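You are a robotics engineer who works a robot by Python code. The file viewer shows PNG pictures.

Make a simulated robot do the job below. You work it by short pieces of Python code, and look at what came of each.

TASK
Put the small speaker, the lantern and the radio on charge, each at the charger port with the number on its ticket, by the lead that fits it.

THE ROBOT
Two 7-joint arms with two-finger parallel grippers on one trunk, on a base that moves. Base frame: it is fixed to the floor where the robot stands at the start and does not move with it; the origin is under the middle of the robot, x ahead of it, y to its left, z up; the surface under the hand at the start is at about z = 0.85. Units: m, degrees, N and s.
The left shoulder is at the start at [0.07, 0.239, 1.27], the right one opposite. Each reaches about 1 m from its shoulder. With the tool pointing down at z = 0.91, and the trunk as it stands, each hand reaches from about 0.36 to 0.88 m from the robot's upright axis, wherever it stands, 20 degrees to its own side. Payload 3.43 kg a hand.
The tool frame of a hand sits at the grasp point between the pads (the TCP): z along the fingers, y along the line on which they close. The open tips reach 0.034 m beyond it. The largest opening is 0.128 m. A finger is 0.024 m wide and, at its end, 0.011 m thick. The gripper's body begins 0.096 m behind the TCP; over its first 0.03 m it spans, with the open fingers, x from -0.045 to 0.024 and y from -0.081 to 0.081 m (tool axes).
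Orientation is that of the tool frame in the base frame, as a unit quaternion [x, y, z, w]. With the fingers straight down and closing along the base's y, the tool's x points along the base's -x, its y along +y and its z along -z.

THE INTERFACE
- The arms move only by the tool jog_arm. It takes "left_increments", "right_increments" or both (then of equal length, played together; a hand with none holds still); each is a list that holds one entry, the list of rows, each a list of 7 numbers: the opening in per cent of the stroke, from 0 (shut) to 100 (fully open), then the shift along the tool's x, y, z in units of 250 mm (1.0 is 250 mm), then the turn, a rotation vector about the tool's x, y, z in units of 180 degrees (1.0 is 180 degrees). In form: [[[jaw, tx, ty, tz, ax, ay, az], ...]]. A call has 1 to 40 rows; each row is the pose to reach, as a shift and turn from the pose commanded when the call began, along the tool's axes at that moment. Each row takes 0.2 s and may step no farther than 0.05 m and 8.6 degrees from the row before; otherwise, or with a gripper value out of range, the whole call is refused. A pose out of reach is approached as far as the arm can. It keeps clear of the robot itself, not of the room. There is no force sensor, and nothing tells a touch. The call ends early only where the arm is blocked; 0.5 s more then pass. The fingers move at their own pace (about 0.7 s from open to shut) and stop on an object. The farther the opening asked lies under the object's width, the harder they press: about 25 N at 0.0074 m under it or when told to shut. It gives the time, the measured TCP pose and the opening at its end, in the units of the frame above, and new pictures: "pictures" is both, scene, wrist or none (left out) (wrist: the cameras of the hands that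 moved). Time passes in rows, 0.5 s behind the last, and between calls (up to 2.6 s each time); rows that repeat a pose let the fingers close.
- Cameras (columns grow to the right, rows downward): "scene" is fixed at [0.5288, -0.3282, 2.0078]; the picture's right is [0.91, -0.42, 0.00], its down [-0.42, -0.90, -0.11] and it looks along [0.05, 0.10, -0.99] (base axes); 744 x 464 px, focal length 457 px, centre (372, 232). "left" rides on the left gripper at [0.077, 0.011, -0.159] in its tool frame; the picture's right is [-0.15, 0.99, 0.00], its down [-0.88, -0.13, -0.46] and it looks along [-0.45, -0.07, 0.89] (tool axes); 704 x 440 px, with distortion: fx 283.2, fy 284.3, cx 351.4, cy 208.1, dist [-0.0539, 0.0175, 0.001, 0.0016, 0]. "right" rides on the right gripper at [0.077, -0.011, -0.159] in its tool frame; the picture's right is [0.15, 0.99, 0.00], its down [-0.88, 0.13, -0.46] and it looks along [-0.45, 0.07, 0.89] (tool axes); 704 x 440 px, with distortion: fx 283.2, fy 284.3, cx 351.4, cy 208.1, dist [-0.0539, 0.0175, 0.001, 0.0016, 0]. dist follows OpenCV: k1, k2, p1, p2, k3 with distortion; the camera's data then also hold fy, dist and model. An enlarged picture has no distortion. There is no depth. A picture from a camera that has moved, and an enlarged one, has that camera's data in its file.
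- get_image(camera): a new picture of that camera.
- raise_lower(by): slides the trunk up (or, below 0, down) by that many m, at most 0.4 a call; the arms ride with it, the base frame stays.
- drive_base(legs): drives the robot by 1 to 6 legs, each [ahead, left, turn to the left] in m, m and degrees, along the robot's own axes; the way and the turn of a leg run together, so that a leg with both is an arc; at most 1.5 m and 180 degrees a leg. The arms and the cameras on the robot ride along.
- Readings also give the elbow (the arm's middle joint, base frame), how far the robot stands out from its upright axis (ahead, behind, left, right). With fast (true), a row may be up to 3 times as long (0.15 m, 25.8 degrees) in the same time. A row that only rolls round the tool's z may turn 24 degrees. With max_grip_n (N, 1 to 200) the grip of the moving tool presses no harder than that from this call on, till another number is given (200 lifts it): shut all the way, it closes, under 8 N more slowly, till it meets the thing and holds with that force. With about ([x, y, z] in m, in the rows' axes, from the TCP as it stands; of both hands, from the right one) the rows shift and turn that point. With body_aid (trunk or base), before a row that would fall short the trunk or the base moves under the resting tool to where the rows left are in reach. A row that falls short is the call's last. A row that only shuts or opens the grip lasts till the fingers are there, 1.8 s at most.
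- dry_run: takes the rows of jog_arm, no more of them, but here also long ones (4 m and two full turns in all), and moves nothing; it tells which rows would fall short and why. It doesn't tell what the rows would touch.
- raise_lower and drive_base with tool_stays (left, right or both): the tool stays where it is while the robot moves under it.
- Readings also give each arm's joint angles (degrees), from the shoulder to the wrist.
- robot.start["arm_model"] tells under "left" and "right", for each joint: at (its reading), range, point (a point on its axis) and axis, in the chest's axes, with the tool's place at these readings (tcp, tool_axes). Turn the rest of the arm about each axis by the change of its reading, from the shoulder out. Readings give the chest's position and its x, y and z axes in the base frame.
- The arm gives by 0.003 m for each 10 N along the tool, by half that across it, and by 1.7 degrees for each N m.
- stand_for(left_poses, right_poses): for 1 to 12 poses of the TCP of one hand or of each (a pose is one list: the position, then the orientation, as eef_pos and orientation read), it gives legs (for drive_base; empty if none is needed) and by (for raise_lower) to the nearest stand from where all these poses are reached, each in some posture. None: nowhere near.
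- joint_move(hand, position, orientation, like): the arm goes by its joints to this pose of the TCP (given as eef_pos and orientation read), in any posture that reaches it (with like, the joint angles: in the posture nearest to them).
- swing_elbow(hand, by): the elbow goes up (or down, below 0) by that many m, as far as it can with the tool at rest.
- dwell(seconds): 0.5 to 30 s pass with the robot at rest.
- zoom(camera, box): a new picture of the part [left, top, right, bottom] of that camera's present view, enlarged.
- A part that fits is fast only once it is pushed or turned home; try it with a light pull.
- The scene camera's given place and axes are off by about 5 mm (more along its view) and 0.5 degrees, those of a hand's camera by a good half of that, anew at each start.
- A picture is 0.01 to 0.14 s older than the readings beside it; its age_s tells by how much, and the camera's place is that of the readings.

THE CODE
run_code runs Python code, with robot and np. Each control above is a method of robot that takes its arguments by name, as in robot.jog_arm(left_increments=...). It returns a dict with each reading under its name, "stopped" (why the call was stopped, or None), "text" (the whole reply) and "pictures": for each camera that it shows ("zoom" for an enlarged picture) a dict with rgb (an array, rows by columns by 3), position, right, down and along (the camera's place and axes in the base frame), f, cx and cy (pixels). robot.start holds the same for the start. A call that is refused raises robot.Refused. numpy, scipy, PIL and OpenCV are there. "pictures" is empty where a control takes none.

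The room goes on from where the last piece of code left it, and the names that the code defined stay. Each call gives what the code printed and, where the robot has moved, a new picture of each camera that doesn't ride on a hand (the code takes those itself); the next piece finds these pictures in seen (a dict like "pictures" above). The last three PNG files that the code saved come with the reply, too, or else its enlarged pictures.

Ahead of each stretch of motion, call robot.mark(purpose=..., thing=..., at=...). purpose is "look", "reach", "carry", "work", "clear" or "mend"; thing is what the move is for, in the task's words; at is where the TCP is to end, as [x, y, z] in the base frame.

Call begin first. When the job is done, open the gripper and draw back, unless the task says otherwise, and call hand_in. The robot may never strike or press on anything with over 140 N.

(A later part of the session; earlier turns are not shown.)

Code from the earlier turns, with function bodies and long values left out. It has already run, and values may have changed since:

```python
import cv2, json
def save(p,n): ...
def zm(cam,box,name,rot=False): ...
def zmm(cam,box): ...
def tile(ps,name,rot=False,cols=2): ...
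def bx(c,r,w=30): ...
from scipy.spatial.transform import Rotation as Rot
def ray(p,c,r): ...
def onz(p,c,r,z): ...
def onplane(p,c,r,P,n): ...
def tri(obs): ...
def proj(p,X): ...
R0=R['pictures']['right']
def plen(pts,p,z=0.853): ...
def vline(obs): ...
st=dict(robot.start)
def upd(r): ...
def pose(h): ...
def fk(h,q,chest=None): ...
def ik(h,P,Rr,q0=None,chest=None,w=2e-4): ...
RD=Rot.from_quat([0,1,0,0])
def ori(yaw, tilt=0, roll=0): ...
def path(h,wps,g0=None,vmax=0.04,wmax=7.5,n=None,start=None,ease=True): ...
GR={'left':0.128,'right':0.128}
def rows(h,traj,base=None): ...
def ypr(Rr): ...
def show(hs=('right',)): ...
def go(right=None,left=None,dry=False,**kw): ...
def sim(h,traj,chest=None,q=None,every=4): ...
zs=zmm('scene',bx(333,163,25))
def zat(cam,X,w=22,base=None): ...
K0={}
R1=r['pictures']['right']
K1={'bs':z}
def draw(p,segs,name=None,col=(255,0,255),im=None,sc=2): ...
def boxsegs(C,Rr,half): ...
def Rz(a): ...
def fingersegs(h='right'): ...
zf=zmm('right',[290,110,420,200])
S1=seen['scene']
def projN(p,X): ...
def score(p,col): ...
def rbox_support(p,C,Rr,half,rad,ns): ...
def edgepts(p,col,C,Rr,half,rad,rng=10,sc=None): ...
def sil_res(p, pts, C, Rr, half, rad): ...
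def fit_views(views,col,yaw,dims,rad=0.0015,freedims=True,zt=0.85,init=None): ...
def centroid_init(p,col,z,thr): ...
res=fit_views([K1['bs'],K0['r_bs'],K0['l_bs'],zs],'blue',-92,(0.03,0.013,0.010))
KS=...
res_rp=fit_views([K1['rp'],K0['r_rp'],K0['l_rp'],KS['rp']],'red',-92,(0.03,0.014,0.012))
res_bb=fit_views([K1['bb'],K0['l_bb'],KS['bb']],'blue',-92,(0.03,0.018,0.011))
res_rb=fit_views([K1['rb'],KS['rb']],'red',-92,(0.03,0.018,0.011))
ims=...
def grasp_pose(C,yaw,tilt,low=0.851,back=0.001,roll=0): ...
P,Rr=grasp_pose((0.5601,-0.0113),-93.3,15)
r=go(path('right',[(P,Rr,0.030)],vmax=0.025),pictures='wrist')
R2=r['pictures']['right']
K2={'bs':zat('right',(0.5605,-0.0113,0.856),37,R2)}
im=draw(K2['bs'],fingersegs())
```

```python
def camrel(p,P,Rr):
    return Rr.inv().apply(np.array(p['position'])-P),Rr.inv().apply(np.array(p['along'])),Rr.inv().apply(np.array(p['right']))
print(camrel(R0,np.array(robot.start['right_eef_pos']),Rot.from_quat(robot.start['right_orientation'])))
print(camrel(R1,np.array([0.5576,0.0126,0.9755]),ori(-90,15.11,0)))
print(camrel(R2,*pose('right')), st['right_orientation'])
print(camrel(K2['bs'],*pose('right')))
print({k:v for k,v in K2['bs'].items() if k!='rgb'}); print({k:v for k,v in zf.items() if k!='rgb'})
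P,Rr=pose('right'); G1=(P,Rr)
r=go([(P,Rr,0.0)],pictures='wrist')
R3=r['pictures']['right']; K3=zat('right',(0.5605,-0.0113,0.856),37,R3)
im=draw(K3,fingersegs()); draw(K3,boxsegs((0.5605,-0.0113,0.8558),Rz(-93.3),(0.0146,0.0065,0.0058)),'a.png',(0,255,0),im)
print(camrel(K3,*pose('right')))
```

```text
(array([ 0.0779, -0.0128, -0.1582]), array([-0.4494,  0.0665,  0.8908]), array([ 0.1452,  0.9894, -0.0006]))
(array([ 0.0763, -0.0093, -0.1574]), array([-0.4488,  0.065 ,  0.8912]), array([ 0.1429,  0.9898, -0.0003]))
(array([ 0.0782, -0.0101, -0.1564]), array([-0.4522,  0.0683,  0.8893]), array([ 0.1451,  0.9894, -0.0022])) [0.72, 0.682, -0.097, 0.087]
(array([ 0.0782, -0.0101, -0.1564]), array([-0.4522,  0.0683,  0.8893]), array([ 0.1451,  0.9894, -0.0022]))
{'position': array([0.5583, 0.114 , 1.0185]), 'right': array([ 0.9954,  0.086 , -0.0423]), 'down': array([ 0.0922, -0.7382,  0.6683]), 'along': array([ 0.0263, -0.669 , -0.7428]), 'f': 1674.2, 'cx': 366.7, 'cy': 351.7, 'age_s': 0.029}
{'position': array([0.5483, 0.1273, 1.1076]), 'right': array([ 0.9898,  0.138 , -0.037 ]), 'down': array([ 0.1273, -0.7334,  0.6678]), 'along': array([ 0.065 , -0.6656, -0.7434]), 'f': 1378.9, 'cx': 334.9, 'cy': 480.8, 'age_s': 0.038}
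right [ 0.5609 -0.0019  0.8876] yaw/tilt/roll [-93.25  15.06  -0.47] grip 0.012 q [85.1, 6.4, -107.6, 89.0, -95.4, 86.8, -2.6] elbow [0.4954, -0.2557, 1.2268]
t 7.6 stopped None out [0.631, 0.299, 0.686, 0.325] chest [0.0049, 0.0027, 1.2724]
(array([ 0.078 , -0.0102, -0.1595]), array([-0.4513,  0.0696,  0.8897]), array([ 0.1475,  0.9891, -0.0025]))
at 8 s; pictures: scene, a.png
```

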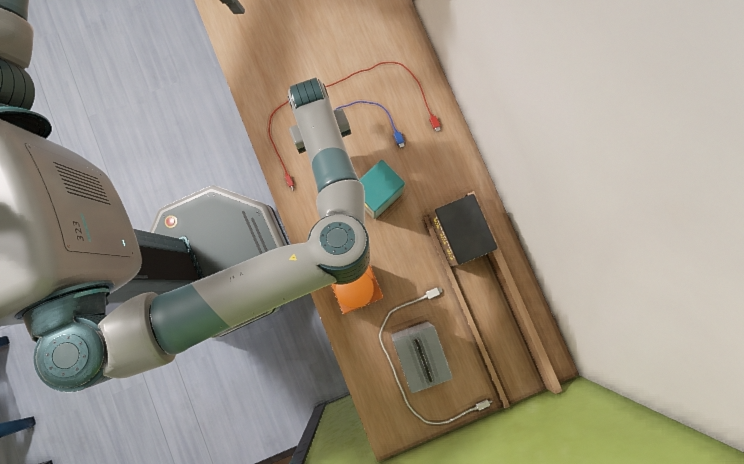

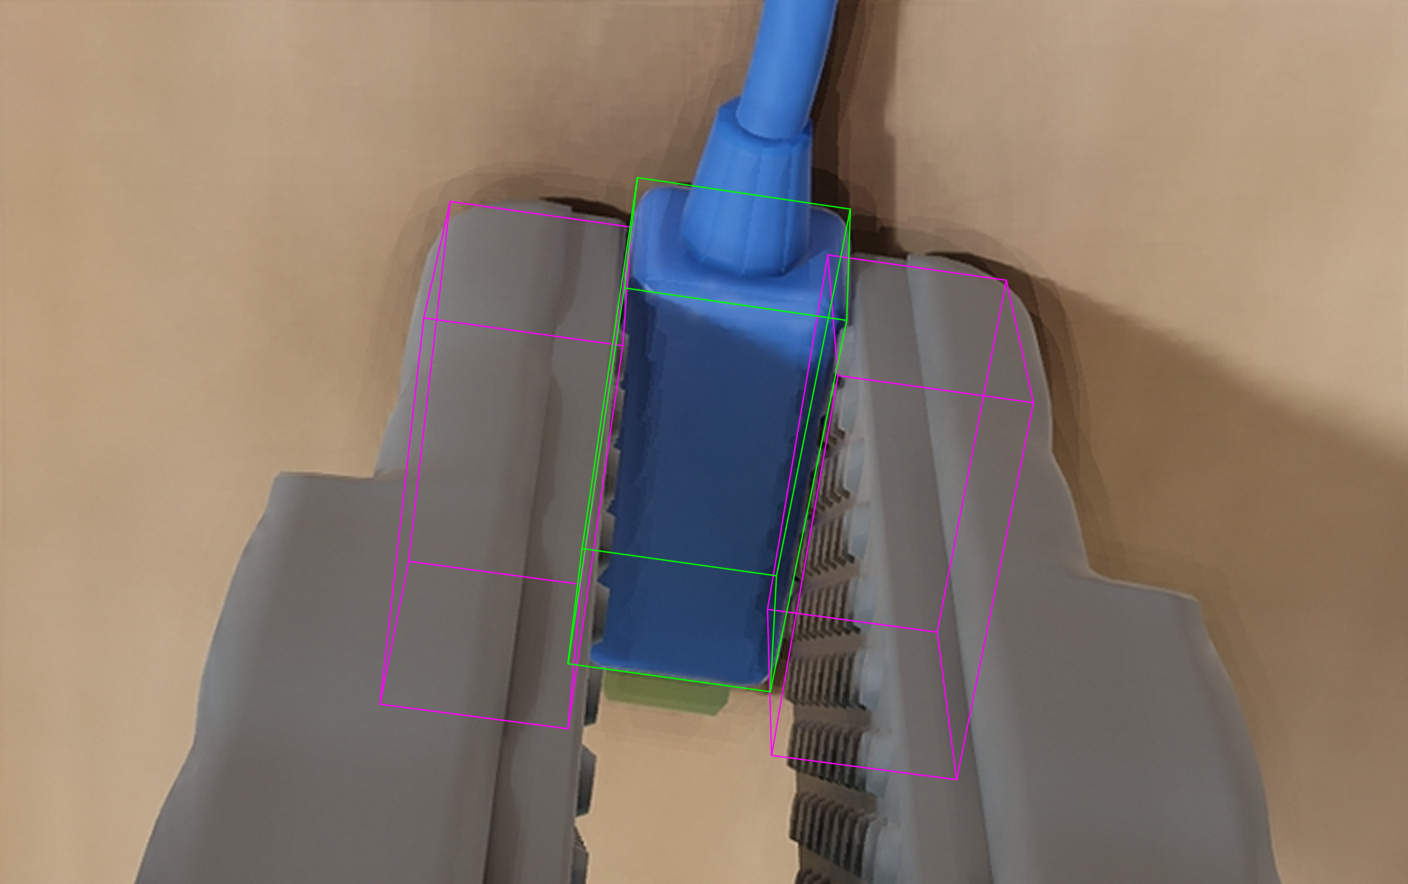

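```python
MOUNT={'right':np.array([0.0773,-0.0108,-0.1586]),'left':np.array([0.077,0.011,-0.159])}
CAMREL=[]
def fixcam(p,h='right'):
    P,Rr=pose(h); q=dict(p); q['raw']=p['position']; q['position']=P+Rr.apply(MOUNT[h]); q['tcp']=(P,Rr)
    if h=='right': CAMREL.append((Rr.inv().apply(np.array(p['position'])-P),Rr.inv().apply(np.array([p['right'],p['down'],p['along']]))))
    return q
def shot(X,w=37,h='right'):
    b=fixcam(robot.get_image(camera=h)['pictures'][h],h); return fixcam(zat(h,X,w,b),h)
K3=fixcam(K3); G1=pose('right')
rr=fit_views([K3],'blue',-93.3,(0.0295,0.013,0.0115),freedims=False,init=(0.5605,-0.0113)); print(rr)
Cb=rr[0][0][0]; inhand=G1[1].inv().apply(Cb-G1[0]); print('plug centre in tool',inhand)
H=cv2.getPerspectiveTransform(np.float32([(628,264),(246,325),(136,203),(433,147)]),np.float32([(0,0.126),(0.078,0.126),(0.078,0),(0,0)]))
print(cv2.perspectiveTransform(np.float32([[(329,204),(306,208),(353,200)]]),H))
FL=np.array([0.5728,-0.1150]);FR=np.array([0.5965,-0.1885]); ys=np.degrees(np.arctan2(*(FL-FR)[::-1]))-90; print(ys)
```

```text
([(array([ 0.5596, -0.0122,  0.8557]), np.float64(-93.6541246353883))], array([29.5   , 12.9998, 11.5   ]), np.float64(0.4795855082056164))
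plug centre in tool [-0.0017 -0.0004  0.0334]
[[[0.0363 0.0373]
  [0.0419 0.0371]
  [0.0305 0.0376]]]
17.871863467726712
at 8 s; pictures: none, as the robot has not moved
```

```python
def tcp_for(C,Rr,ih=None): return np.array(C)-Rr.apply(inhand if ih is None else ih)
portS=np.r_[(FL+FR)/2,0.890]; dS=Rz(17.9).apply([1,0,0])
Rt=ori(17.9,15); Ppre=tcp_for(portS-dS*(0.0148+0.006+0.028),Rt); print(Ppre)
tr=path('right',[((0.553,-0.012,0.922),ori(-84,15),0),((0.518,-0.09,0.932),ori(-28,15),0),(Ppre,Rt,0)])
sim('right',tr); go(tr,dry=True)
robot.mark(purpose='carry',thing='small plug of the blue lead, to the small speaker',at=Ppre.tolist())
r=go(tr,pictures='wrist'); R4=fixcam(r['pictures']['right']); save(R4,'b.png')
Z4=shot(portS-dS*0.012); save(Z4,'a.png')
```

```text
[ 0.5283 -0.1695  0.9219]
0 [ 0.559 -0.004  0.896] [  86.    7. -107.   90.  -95.   87.   -5.] 0.0 elbow [ 0.496 -0.257  1.231]
4 [ 0.536 -0.038  0.929] [  91.   13. -109.  105. -101.   85.  -22.] 0.0 elbow [ 0.494 -0.303  1.267]
8 [ 0.519 -0.081  0.932] [  93.   21. -113.  118. -109.   79.  -45.] 0.0 elbow [ 0.481 -0.36   1.286]
12 [ 0.52  -0.129  0.929] [  97.   31. -119.  125. -116.   69.  -75.] 0.0 elbow [ 0.452 -0.43   1.302]
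16 [ 0.528 -0.17   0.922] [  99.   38. -124.  124. -117.   58. -103.] 0.0 elbow [ 0.421 -0.481  1.312]
every row is in reach
right [ 0.5291 -0.1708  0.92  ] yaw/tilt/roll [17.66 15.25  0.07] grip 0.012 q [99.7, 38.1, -125.0, 125.5, -118.4, 57.8, -101.2] elbow [0.4217, -0.4804, 1.3131]
t 11.4 stopped None out [0.59, 0.299, 0.685, 0.565] chest [0.0051, 0.0017, 1.2724]
at 12 s; pictures: scene, b.png, a.png
```

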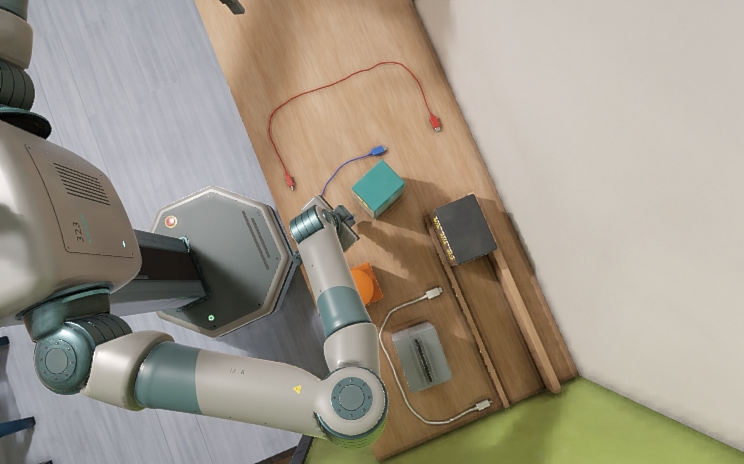

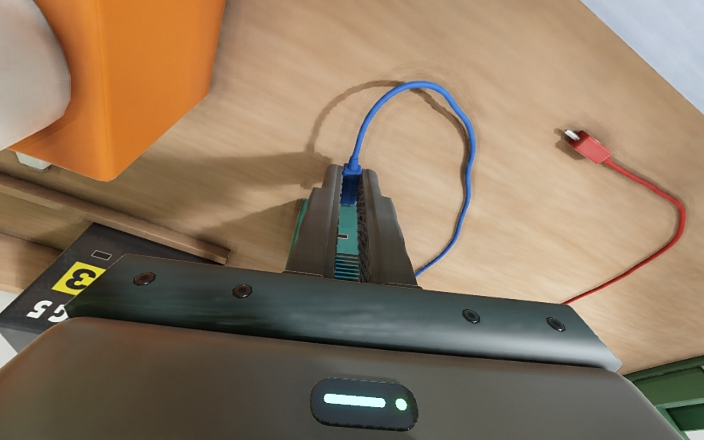

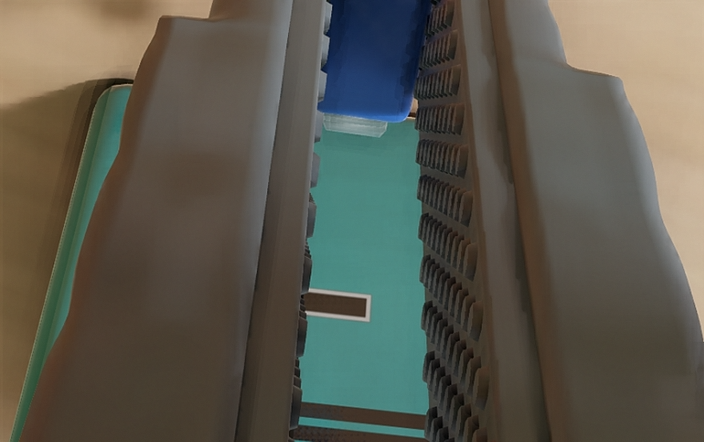

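```python
def crop(p,c,r,w=60,k=6,h=None):
    h=h or w*2//3; c=int(c);r=int(r)
    im=cv2.resize(np.ascontiguousarray(p['rgb'][r-h:r+h,c-w:c+w]),None,fx=k,fy=k,interpolation=cv2.INTER_CUBIC)
    for x in range((c-w)//10*10+10,c+w,10):
        X=int((x-(c-w)+0.5)*k); cv2.line(im,(X,0),(X,6),(255,255,0),1)
        if x%20==0: cv2.putText(im,str(x),(X-14,20),0,0.45,(255,255,0),1,cv2.LINE_AA)
    for y in range((r-h)//10*10+10,r+h,10):
        Y=int((y-(r-h)+0.5)*k); cv2.line(im,(0,Y),(6,Y),(255,255,0),1); cv2.putText(im,str(y),(8,Y+4),0,0.45,(255,255,0),1,cv2.LINE_AA)
    return dict(rgb=im,o=(c-w,r-h),k=k)
tile([crop(Z4,345,305),crop(Z4,360,120),crop(K0['r_spk'],329,204),crop(Z4,125,100)],'a.png')
sp=zmm('scene',[345,135,415,225]); save(sp,'b.png')
```

```text
at 12 s; pictures: a.png, b.png
```

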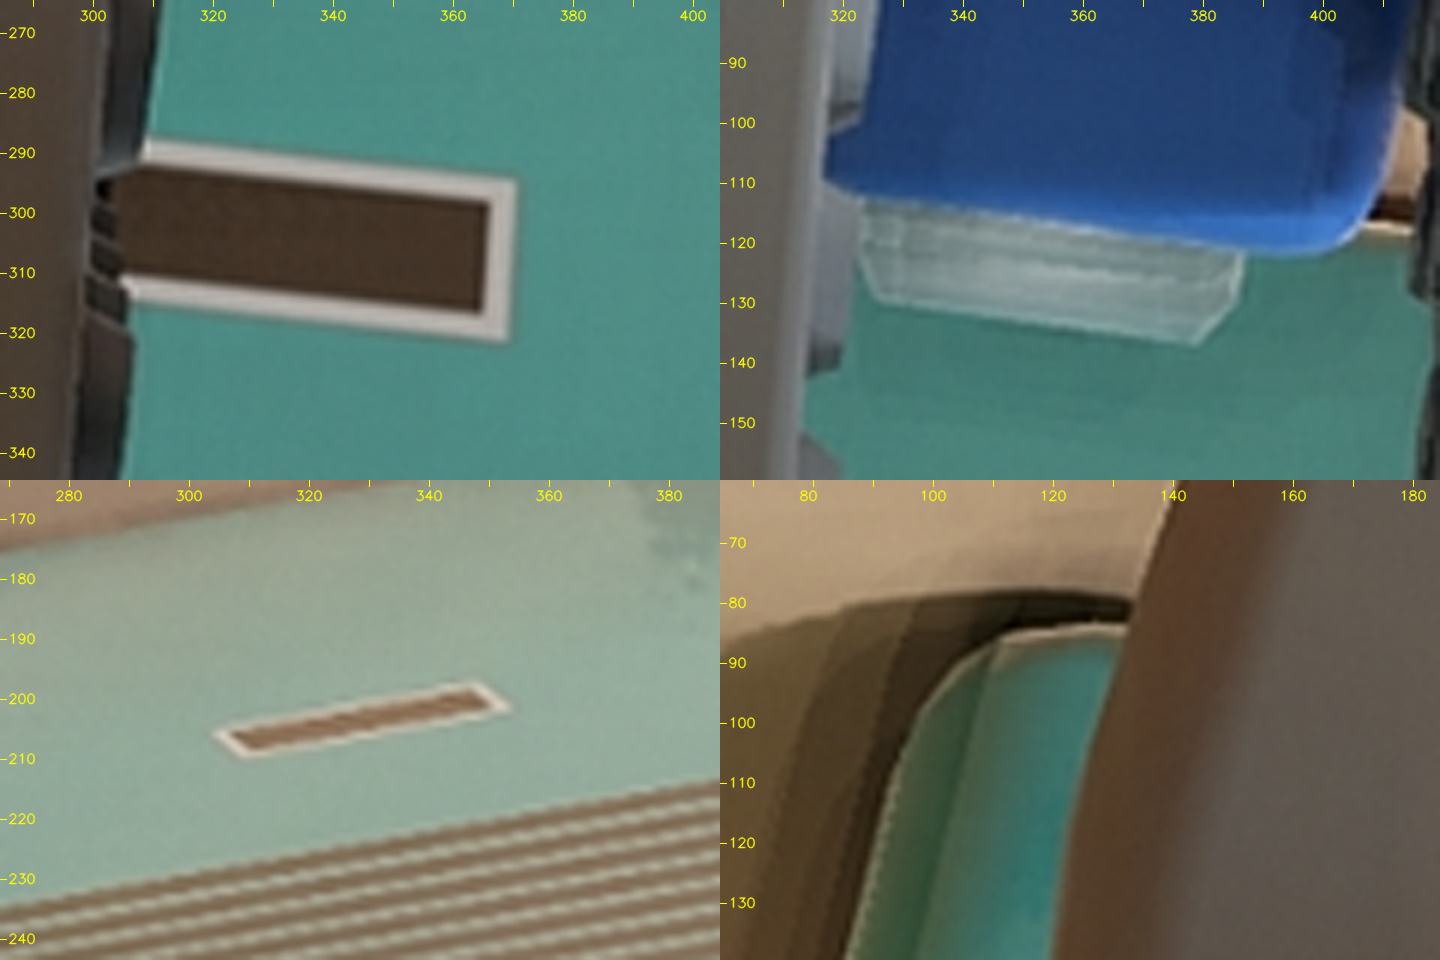

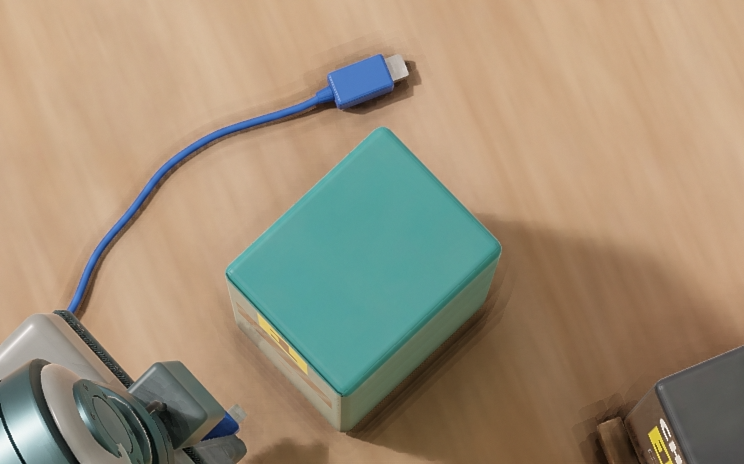

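```python
print('lower +y corner',tri([(Z4,370.7,294.2),(K0['r_spk'],348,196.8)]))
print('upper +y corner',tri([(Z4,369.3,321.6),(K0['r_spk'],354,201.5)]))
b1=onz(Z4,128,83.3,0.8506); b2=onz(Z4,410,117.3,0.8506); print(b1,b2,np.degrees(np.arctan2(*(b2-b1)[1::-1]))-90)
# top face from the scene (edge lines)
for k in [(226,273),(384,126),(503,248),(341,398)]: print(onz(sp,*k,0.976))
for off in(-0.0015,-0.001,-0.0005,0):
    c=[onplane(Z4,*k,b2+dS*off,dS) for k in[(366,298),(364.8,317.2),(310,291.8),(310,311)]]
    print(off,c[0],c[1],c[1][2]-c[0][2],np.degrees(np.arctan2(c[2][2]-c[0][2],0.008)))
c=[onplane(K0['r_spk'],*k,tri([(Z4,370.7,294.2),(K0['r_spk'],348,196.8)])[0],dS) for k in[(348,196.8),(354,201.5),(309.5,210),(303.7,205.7)]]
print(np.array(c),np.linalg.norm(c[0]-c[3]),np.linalg.norm(c[1]-c[2]))
P,Rr=pose('right')
print('plug centre',P+Rr.apply(inhand))
zc=(P+Rr.apply(inhand))[2]
for dz in(0.0005,0.001): print('tip edge',onz(Z4,352.5,133,zc+dz),np.linalg.norm(onz(Z4,326,129,zc+dz)-onz(Z4,379,137,zc+dz)),np.linalg.norm(onz(Z4,322.5,119,zc+dz)-onz(Z4,386.5,128,zc+dz)))
print(proj(K3,G1[0]+G1[1].apply(inhand)),proj(Z4,P+Rr.apply(inhand)))
tile([crop(K3,335,340),crop(sp,235,415)],'a.png')
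```

```text
lower +y corner (array([ 0.5816, -0.1486,  0.8939]), [0.0, 0.0])
upper +y corner (array([ 0.5817, -0.1485,  0.8989]), [0.0, 0.0])
[ 0.5987 -0.1854  0.8506] [ 0.5843 -0.1424  0.8506] 18.43821576175931
[ 0.577  -0.1127  0.976 ]
[ 0.6692 -0.0815  0.976 ]
[ 0.6938 -0.1543  0.976 ]
[ 0.5998 -0.1853  0.976 ]
-0.0015 [ 0.5846 -0.148   0.892 ] [ 0.5846 -0.148   0.8956] 0.0036285646722957754 0.7439023049528365
-0.001 [ 0.585  -0.1478  0.8915] [ 0.585  -0.1478  0.8952] 0.0036388637716918693 0.7460135141537109
-0.0005 [ 0.5855 -0.1476  0.8911] [ 0.5855 -0.1476  0.8947] 0.003649162871088074 0.748124721330275
0 [ 0.586  -0.1474  0.8906] [ 0.586  -0.1474  0.8943] 0.003659461970484168 0.7502359264744134
[[ 0.5816 -0.1486  0.8939]
 [ 0.5816 -0.1486  0.8992]
 [ 0.585  -0.1589  0.9003]
 [ 0.585  -0.159   0.8954]] 0.011033022878799675 0.010824680505244526
plug centre [ 0.5392 -0.168   0.8882]
tip edge [ 0.5597 -0.1619  0.8887] 0.007084461518684105 0.00849350611116266
tip edge [ 0.5593 -0.162   0.8892] 0.007062859825665463 0.008467608008507781
[350.097  223.0345] [377.4787   3.7895]
at 12 s; pictures: a.png
```

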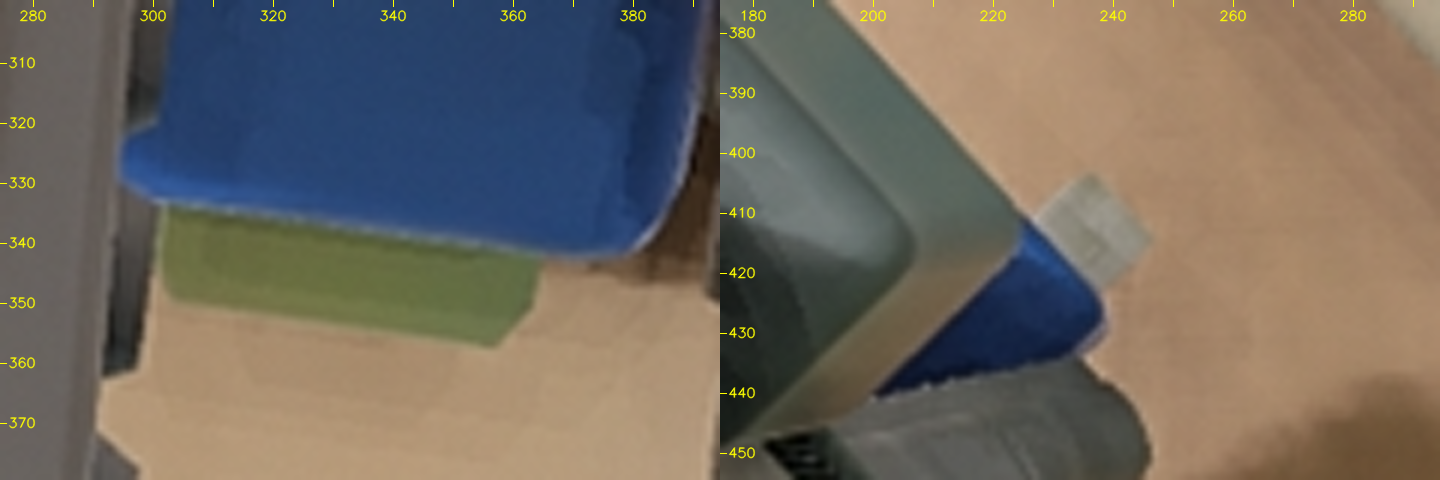

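```python
sp2=zat('scene',(0.575,-0.155,0.895),22,seen['scene']); print(sp2['f'])
c=proj(sp2,(0.578,-0.152,0.895)); save(sp2,'b.png')
tile([crop(sp2,c[0]+10,c[1]-20,120,6,100)],'a.png',cols=1)
```

```text
4817.9
at 12 s; pictures: b.png, a.png
```

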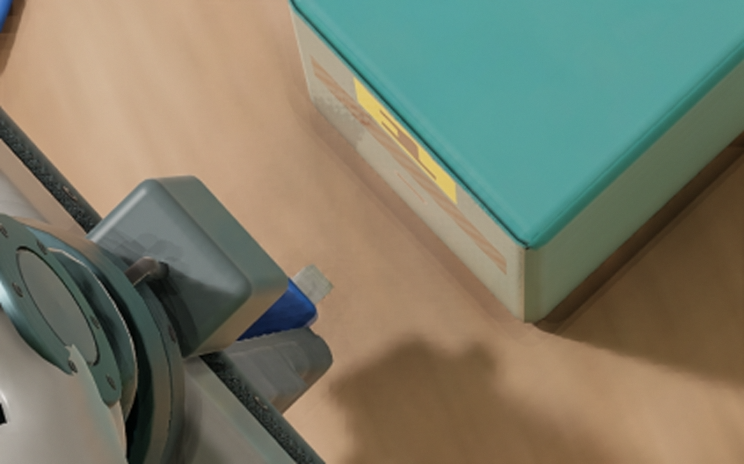

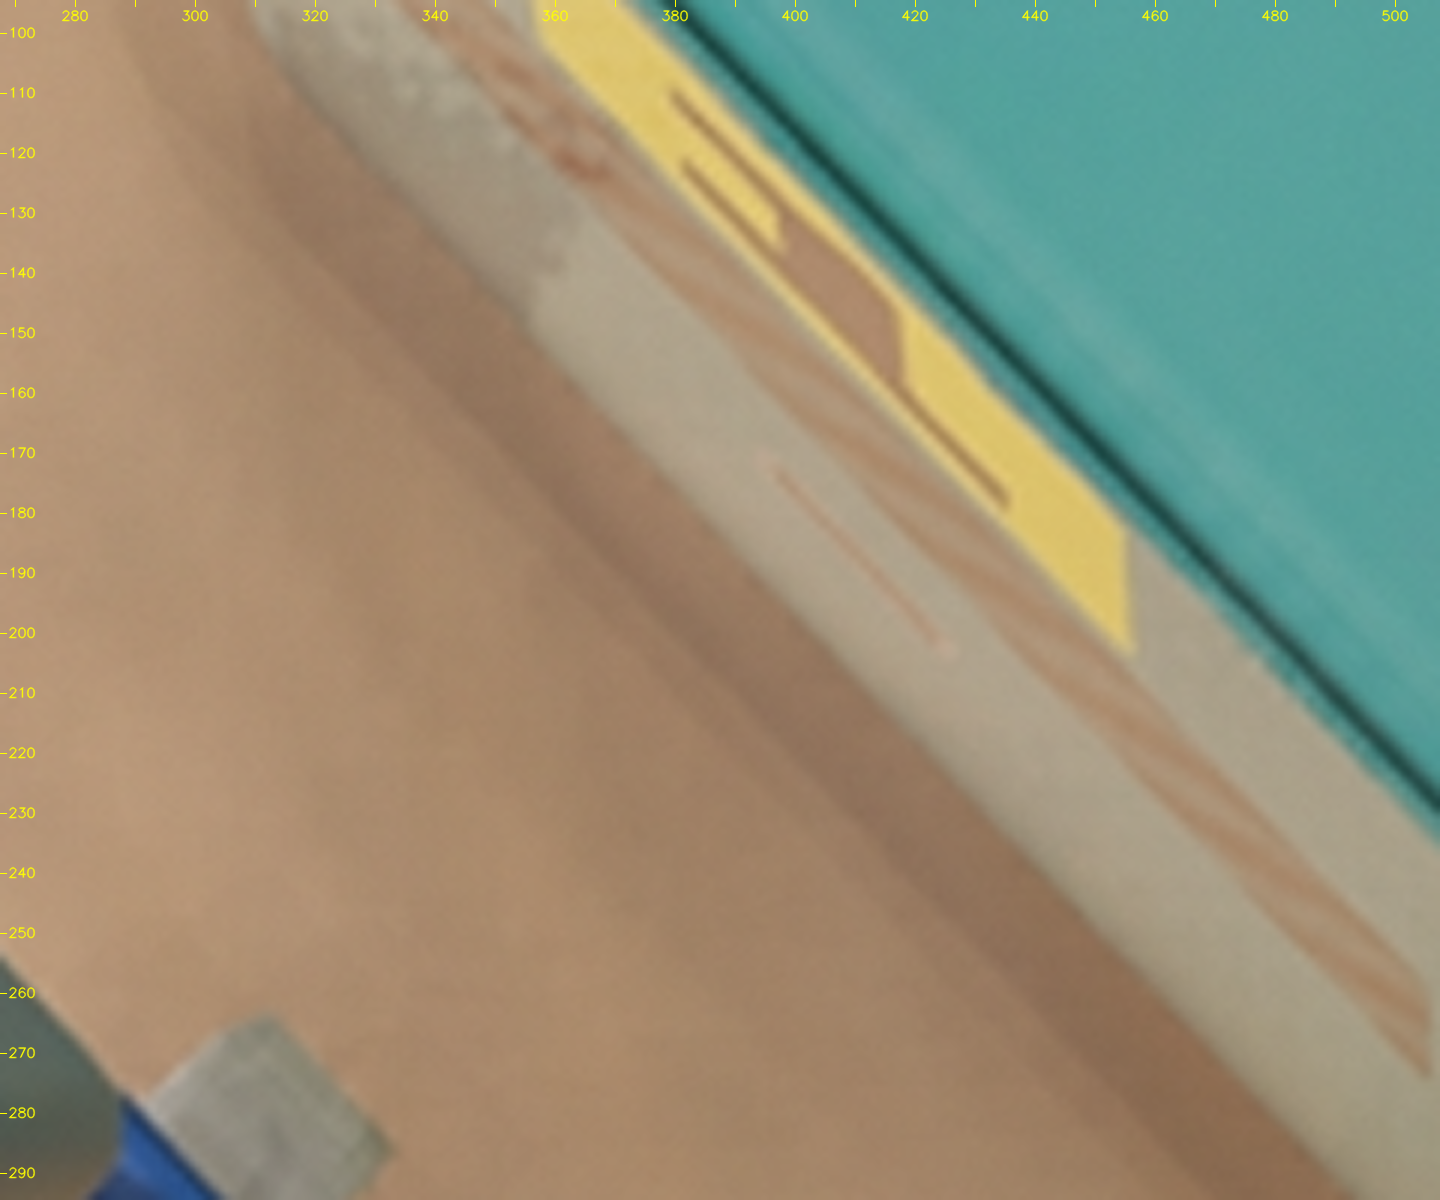

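```python
def relport(hp,tip_h,port_h,sp_,tip_s,port_s,ztip):
    T=onz(hp,*tip_h,ztip); q=dict(sp_); q['position']=np.array(sp_['position'])+(T-onz(sp_,*tip_s,ztip))
    X,e=tri([(hp,*port_h),(q,*port_s)]); return T,X,e,q['position']-sp_['position']
# slot centre in the hand camera: right inner edge minus half the slot's width
def left_of(p,c,r,X,n,d): return proj(p,onplane(p,c,r,X,n)+np.array([n[1],-n[0],0])*d)
pc=left_of(Z4,365.4,307.6,b2,dS,0.0047); print(pc)
T,X,e,off=relport(Z4,(352.5,133),pc,sp2,(322.8,274.5),(410.2,186.8),zc+0.0007); print(T,X,e,off)
print('rel',Rz(-17.9).apply(X-T))
for a,b,z in [((381,96),(506,230),0.975),((316,109),(490,293),0.851)]:
    v=onz(sp2,*a,z)-onz(sp2,*b,z); print(np.degrees(np.arctan2(v[1],v[0]))-90)
```

```text
[332.5464 303.5321]
[ 0.5595 -0.1619  0.8889] [ 0.5866 -0.1523  0.8933] [0.1, 0.1] [-0.0011 -0.0037  0.    ]
rel [0.0287 0.0009 0.0044]
17.863549893898224
18.30602044200168
at 12 s; pictures: none, as the robot has not moved
```

```python
v=onz(Z4,379,137,zc)-onz(Z4,326,129,zc); print('tip yaw',np.degrees(np.arctan2(v[1],v[0]))-90)
def nudge(yaw,f=0,l=0,u=0,dyaw=0,dtilt=0,droll=0,g=None,h='right',vmax=0.015,n=None,about=None,**kw):
    P,Rr=pose(h); Y=Rz(yaw)
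    D=Y*Rot.from_euler('ZXY',[dyaw,droll,-dtilt],degrees=True)*Y.inv(); R2_=D*Rr
    a=inhand if about is None else np.array(about)
    P2=P+Rr.apply(a)+Y.apply([f,l,u])-R2_.apply(a)
    return path(h,[(P2,R2_,GR[h] if g is None else g)],vmax=vmax,n=n)
robot.mark(purpose='work',thing='small plug of the blue lead into the small speaker',at=(pose('right')[0]+dS*0.035+[0,0,0.005]).tolist())
r=go(nudge(17.9,0.0255,0.0009,0.0051,dyaw=0.3))
Z5=shot(X-dS*0.003); sp3=zat('scene',(0.575,-0.155,0.895),22,S1)
tile([crop(Z5,352,221),crop(sp3,400,195)],'a.png'); save(Z5,'b.png')
```

```text
tip yaw 16.078486671279038
right [ 0.5524 -0.1616  0.9269] yaw/tilt/roll [18.07 15.43 -0.25] grip 0.012 q [100.3, 36.3, -124.2, 121.8, -115.5, 57.1, -104.2] elbow [0.4298, -0.4711, 1.3205]
t 13.0 stopped None out [0.59, 0.299, 0.685, 0.554] chest [0.0053, 0.0018, 1.2723]
at 13 s; pictures: scene, a.png, b.png
```

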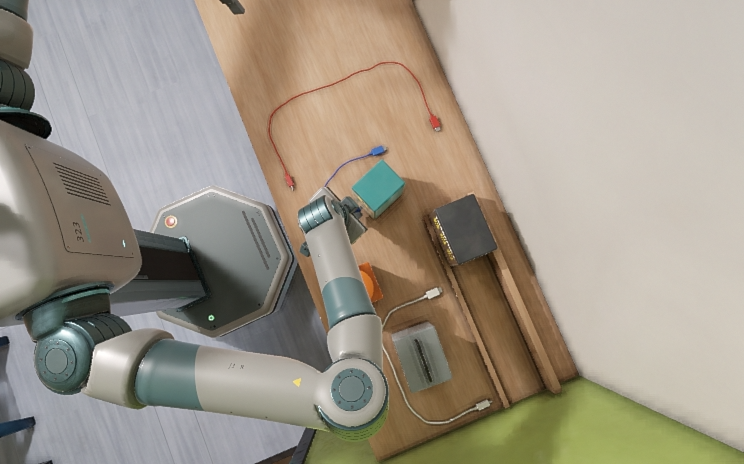

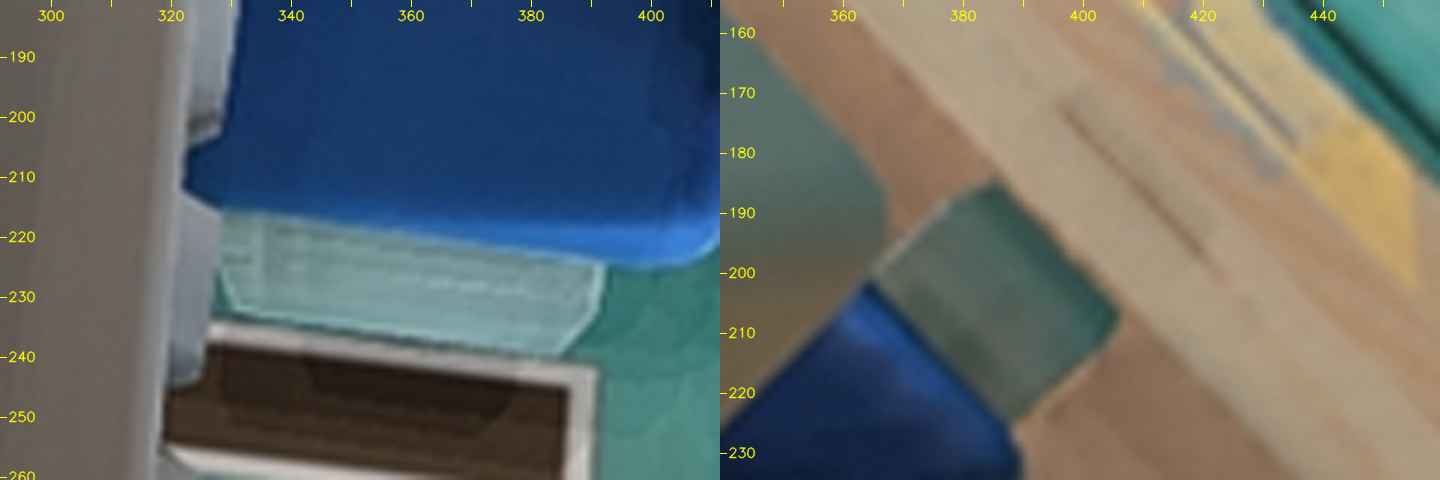

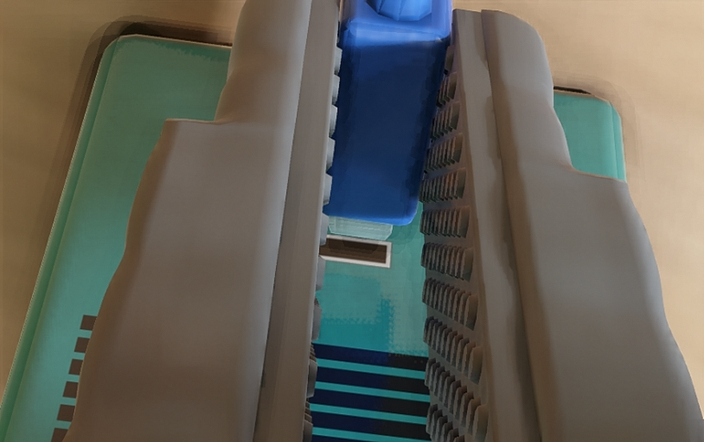

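```python
P,Rr=pose('right'); zc=(P+Rr.apply(inhand))[2]; print(zc)
pc=left_of(Z5,385.6,254.7,X,dS,0.0047); print(pc)
T,X2,e,off=relport(Z5,(358.3,236.1),pc,sp3,(395.8,195.5),(410.2,186.8),zc+0.0007); print(T,X2,e,off)
print('rel',Rz(-17.9).apply(X2-T))
v=onz(Z5,384.5,239.7,zc)-onz(Z5,332,232.5,zc); print('tip yaw',np.degrees(np.arctan2(v[1],v[0]))-90)
b1=onz(Z5,140,35,0.8506); b2=onz(Z5,585,92,0.8506); print(b1,b2,np.degrees(np.arctan2(*(b2-b1)[1::-1]))-90)
print(onplane(Z5,*pc,b2,dS),onplane(Z5,*pc,b2-dS*.001,dS))
tile([crop(Z5,352,245),crop(Z5,130,50),crop(Z5,590,100)],'a.png')
```

```text
0.8951159192857857
[350.5362 250.0045]
[ 0.5837 -0.1522  0.8958] [ 0.5877 -0.1515  0.8944] [0.0, 0.0] [ 0.     -0.0027  0.    ]
rel [ 0.004  -0.0006 -0.0014]
tip yaw 17.85398737905308
[ 0.6005 -0.1842  0.8506] [ 0.578  -0.1188  0.8506] 18.966187270884618
[ 0.5885 -0.1512  0.8935] [ 0.5876 -0.1516  0.8945]
at 13 s; pictures: a.png
```

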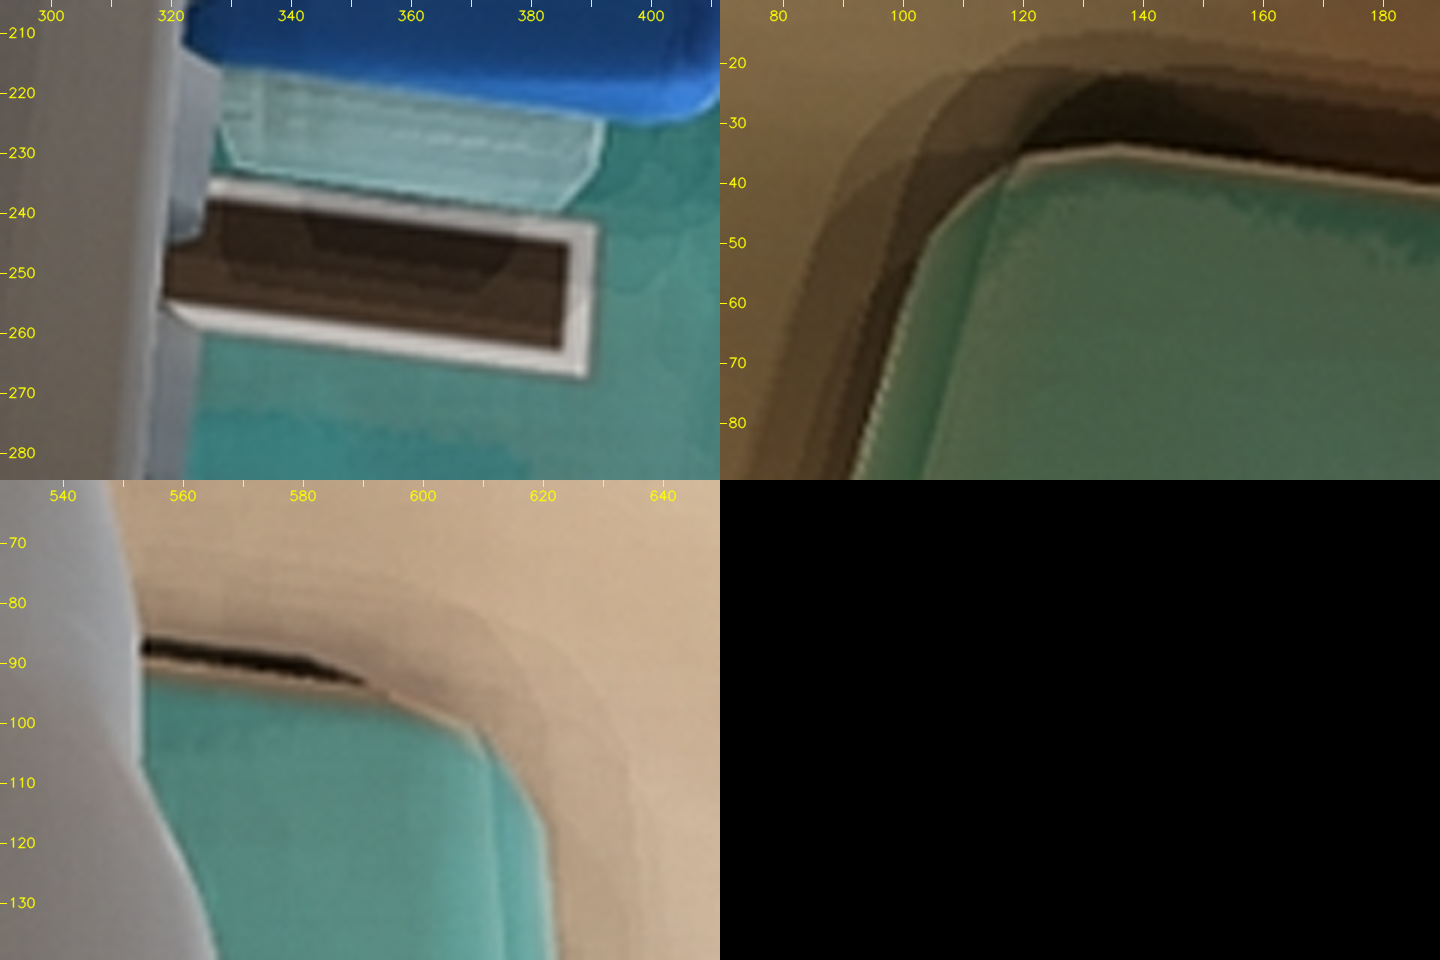

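```python
def seq(yaw,steps,h='right',g=None):
    P,Rr=pose(h); Y=Rz(yaw); return [(P+Y.apply(np.array(s)/1000.),Rr,GR[h] if g is None else g) for s in steps]
r=go(seq(18.1,[(1.2,-.5,-.7),(2.5,-.5,-.7),(3.8,-.5,-.7),(5.2,-.5,-.7),(6.6,-.5,-.7)]))
Z6=shot(X-dS*0.003); sp4=zat('scene',(0.575,-0.155,0.895),22,S1)
tile([crop(Z6,352,221),crop(sp4,400,195)],'a.png'); save(Z6,'b.png')
```

```text
right [ 0.5573 -0.1615  0.9249] yaw/tilt/roll [17.95 15.31 -0.33] grip 0.012 q [100.1, 35.9, -124.0, 120.6, -114.5, 56.8, -105.2] elbow [0.4296, -0.4696, 1.3174]
t 14.2 stopped None out [0.589, 0.299, 0.685, 0.551] chest [0.0047, 0.0016, 1.2723]
at 14 s; pictures: scene, a.png, b.png
```

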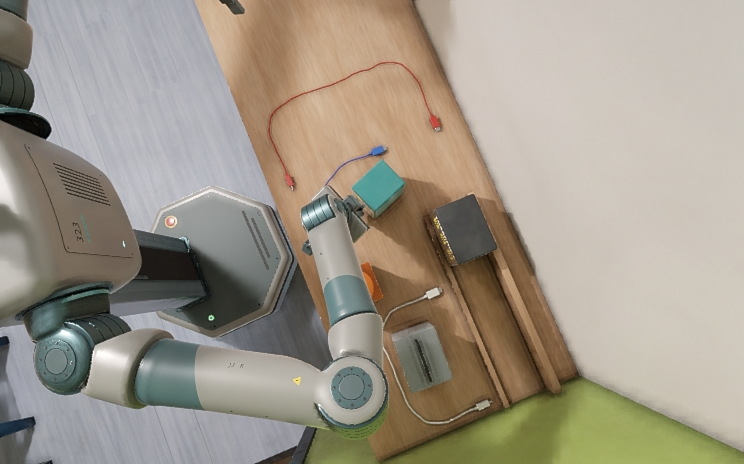

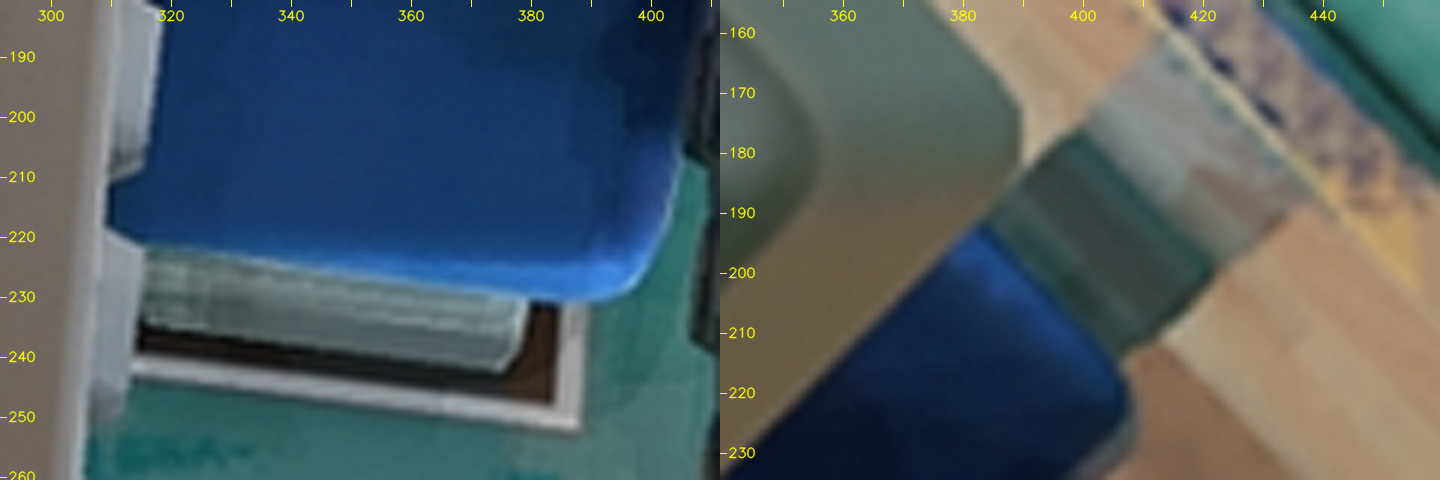

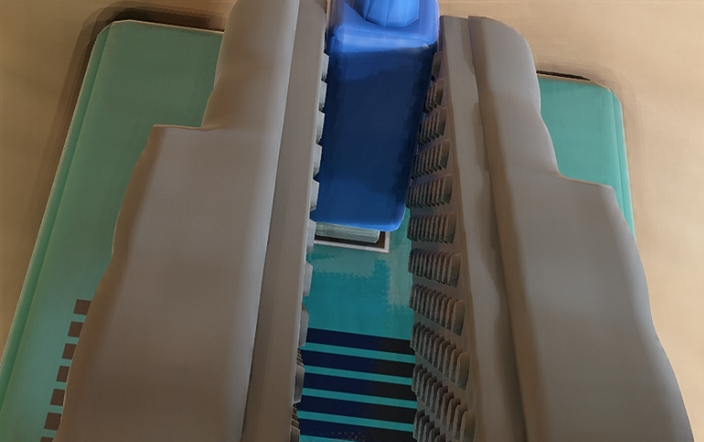

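```python
r=go(seq(18.1,[(1.8,.2,.1),(3.6,.2,.1),(5.4,.2,.1),(7.2,.2,.1)]))
Z7=shot(X-dS*0.003); sp5=zat('scene',(0.575,-0.155,0.895),22,S1)
def shift(a,b,box):
    l,t,r_,b_=box; A=cv2.cvtColor(a['rgb'],cv2.COLOR_RGB2GRAY).astype(np.float32); B=cv2.cvtColor(b['rgb'],cv2.COLOR_RGB2GRAY).astype(np.float32)
    m=cv2.matchTemplate(B,A[t:b_,l:r_],cv2.TM_CCOEFF_NORMED); y,x=np.unravel_index(m.argmax(),m.shape)
    def sub(u,v,w): return 0.5*(u-w)/(u-2*v+w)
    return round(x+sub(*m[y,x-1:x+2])-l,2),round(y+sub(*m[y-1:y+2,x])-t,2),round(float(m.max()),3)
print(shift(sp2,sp4,(490,200,580,290)),shift(sp2,sp5,(490,200,580,290)))
tile([Z7,sp5],'a.png')
```

```text
right [ 0.5654 -0.1575  0.9259] yaw/tilt/roll [17.9  15.38  0.14] grip 0.012 q [100.0, 35.5, -123.7, 119.0, -113.5, 56.2, -106.5] elbow [0.432, -0.4661, 1.319]
t 15.4 stopped None out [0.59, 0.299, 0.685, 0.548] chest [0.0054, 0.0018, 1.2723]
(np.float64(0.13), np.float64(-0.41), 0.78) (np.float64(28.52), np.float64(-27.65), 0.807)
at 15 s; pictures: scene, a.png
```

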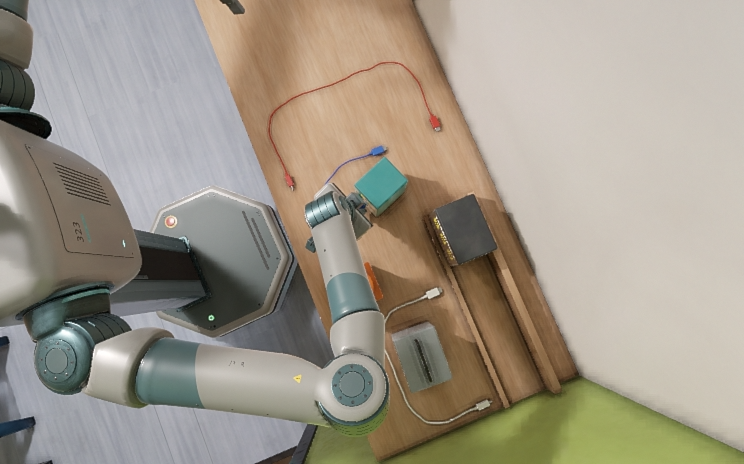

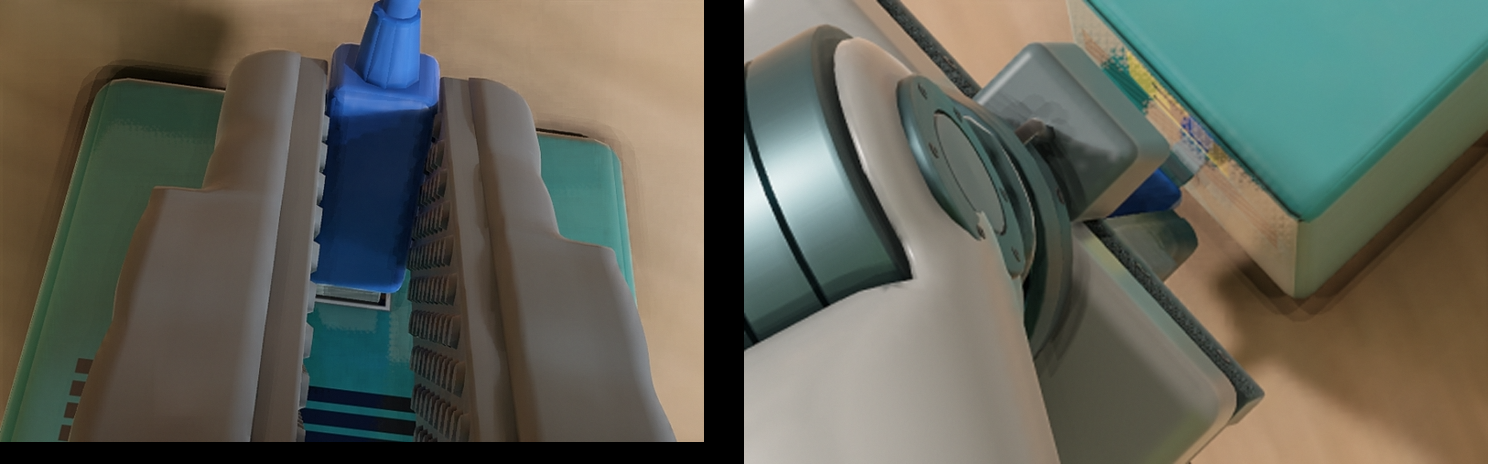

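```python
tile([crop(Z7,352,290)],'a.png',cols=1)
sp6=zmm('scene',[345,135,415,225]); save(sp6,'b.png')
print(sp6['f'],sp6['cx'],sp6['cy'])
Rl=Rz(18.1)*Rot.from_euler('y',8,degrees=True)*Rot.from_euler('x',-25,degrees=True)*RD
print(Rl.as_matrix(),ypr(Rl))
back=np.array([0.5953,-0.1493,0.890])+dS*0.099
Tl=back+dS*(0.004+0.012); Pl=Tl-Rl.apply([0,0,0.034]); print(Pl)
tl=path('left',[(Pl+np.array([0.0,0.13,0.17]),Rz(-10)*Rl,0.05),(Pl+dS*0.012-Rl.apply([0,0,0.09]),Rl,0.025),(Pl+dS*0.004-Rl.apply([0,0,0.02]),Rl,0.025),(Pl,Rl,0.025)],vmax=0.035)
sim('left',tl,every=3); go(left=tl,dry=True)
```

```text
2355.4 330.8 500.1
[[-0.9413 -0.3375  0.0114]
 [-0.3077  0.8432 -0.4409]
 [ 0.1392 -0.4185 -0.8975]] [ 21.8131  -8.8146 -24.7403]
[ 0.7043 -0.099   0.9205]
0 [0.547 0.33  1.171] [  97.   61.  -77.  115.  -83.   97. -152.] 0.0 elbow [0.305 0.6   1.306]
3 [0.609 0.242 1.163] [  95.   47.  -78.  102.  -81.   94. -141.] 0.0 elbow [0.383 0.534 1.307]
6 [0.661 0.154 1.141] [  92.   35.  -79.   88.  -79.   90. -132.] 0.0 elbow [0.438 0.462 1.293]
9 [0.695 0.072 1.11 ] [  89.   25.  -78.   76.  -78.   85. -125.] 0.0 elbow [0.471 0.397 1.269]
12 [ 0.71  -0.005  1.063] [  85.   18.  -80.   71.  -80.   77. -115.] 0.0 elbow [0.486 0.342 1.24 ]
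15 [ 0.714 -0.068  0.98 ] [  79.   11.  -83.   66.  -86.   69. -108.] 0.0 elbow [0.49  0.292 1.197]
18 [ 0.704 -0.099  0.921] [  75.    7.  -85.   63.  -89.   64. -109.] 0.0 elbow [0.485 0.263 1.165]
every row is in reach
at 15 s; pictures: scene, a.png, b.png
```

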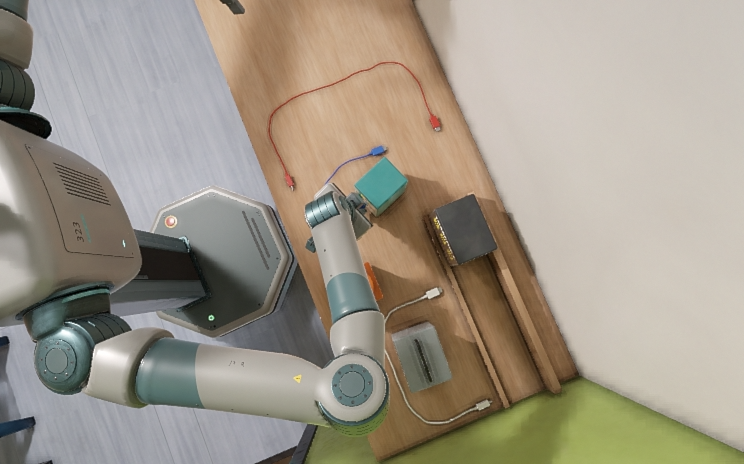

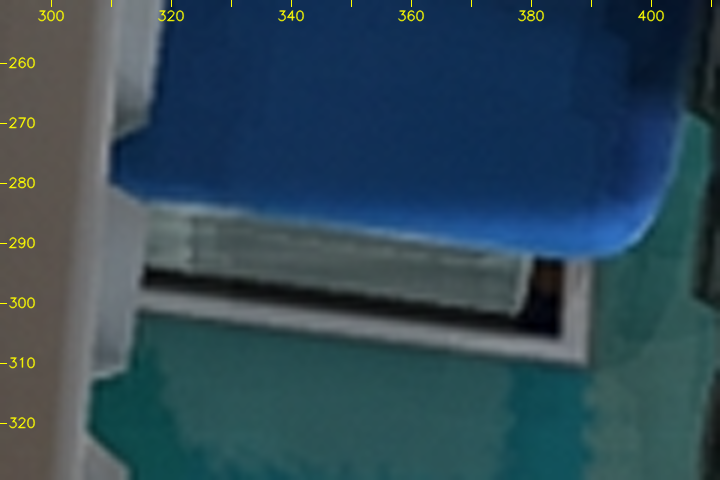

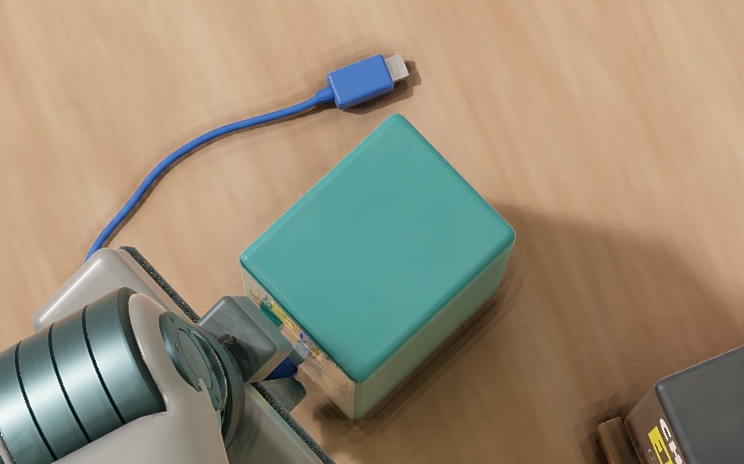

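```python
e1=onz(sp6,407,119,0.974)+[0,-0.003,0]; e2=onz(sp6,510,227,0.974)+[0,-0.003,0]
print((e1-back)@dS,(e2-back)@dS)
gap=min(0.004,0.004)-max((e1-back)@dS,(e2-back)@dS); print('gap',gap)
if gap>0.001:
    robot.mark(purpose='reach',thing='small speaker, to steady it from behind',at=Pl.tolist())
    r=go(left=tl,pictures='wrist'); save(r['pictures']['left'],'a.png')
    Z8=shot(X+dS*0.003); sp7=zmm('scene',[345,135,415,225]); tile([Z8,sp7],'b.png')
```

```text
0.001419816247373065 0.0015661860931483866
gap 0.0024338139068516137
left [ 0.701  -0.0981  0.9207] yaw/tilt/roll [ 21.49  -9.06 -24.71] grip 0.0246 q [74.9, 8.4, -84.7, 65.4, -89.8, 64.7, -107.6] elbow [0.4891, 0.271, 1.1685]
t 20.6 stopped None out [0.757, 0.299, 0.346, 0.55] chest [0.0062, -0.0009, 1.272]
at 21 s; pictures: scene, a.png, b.png
```

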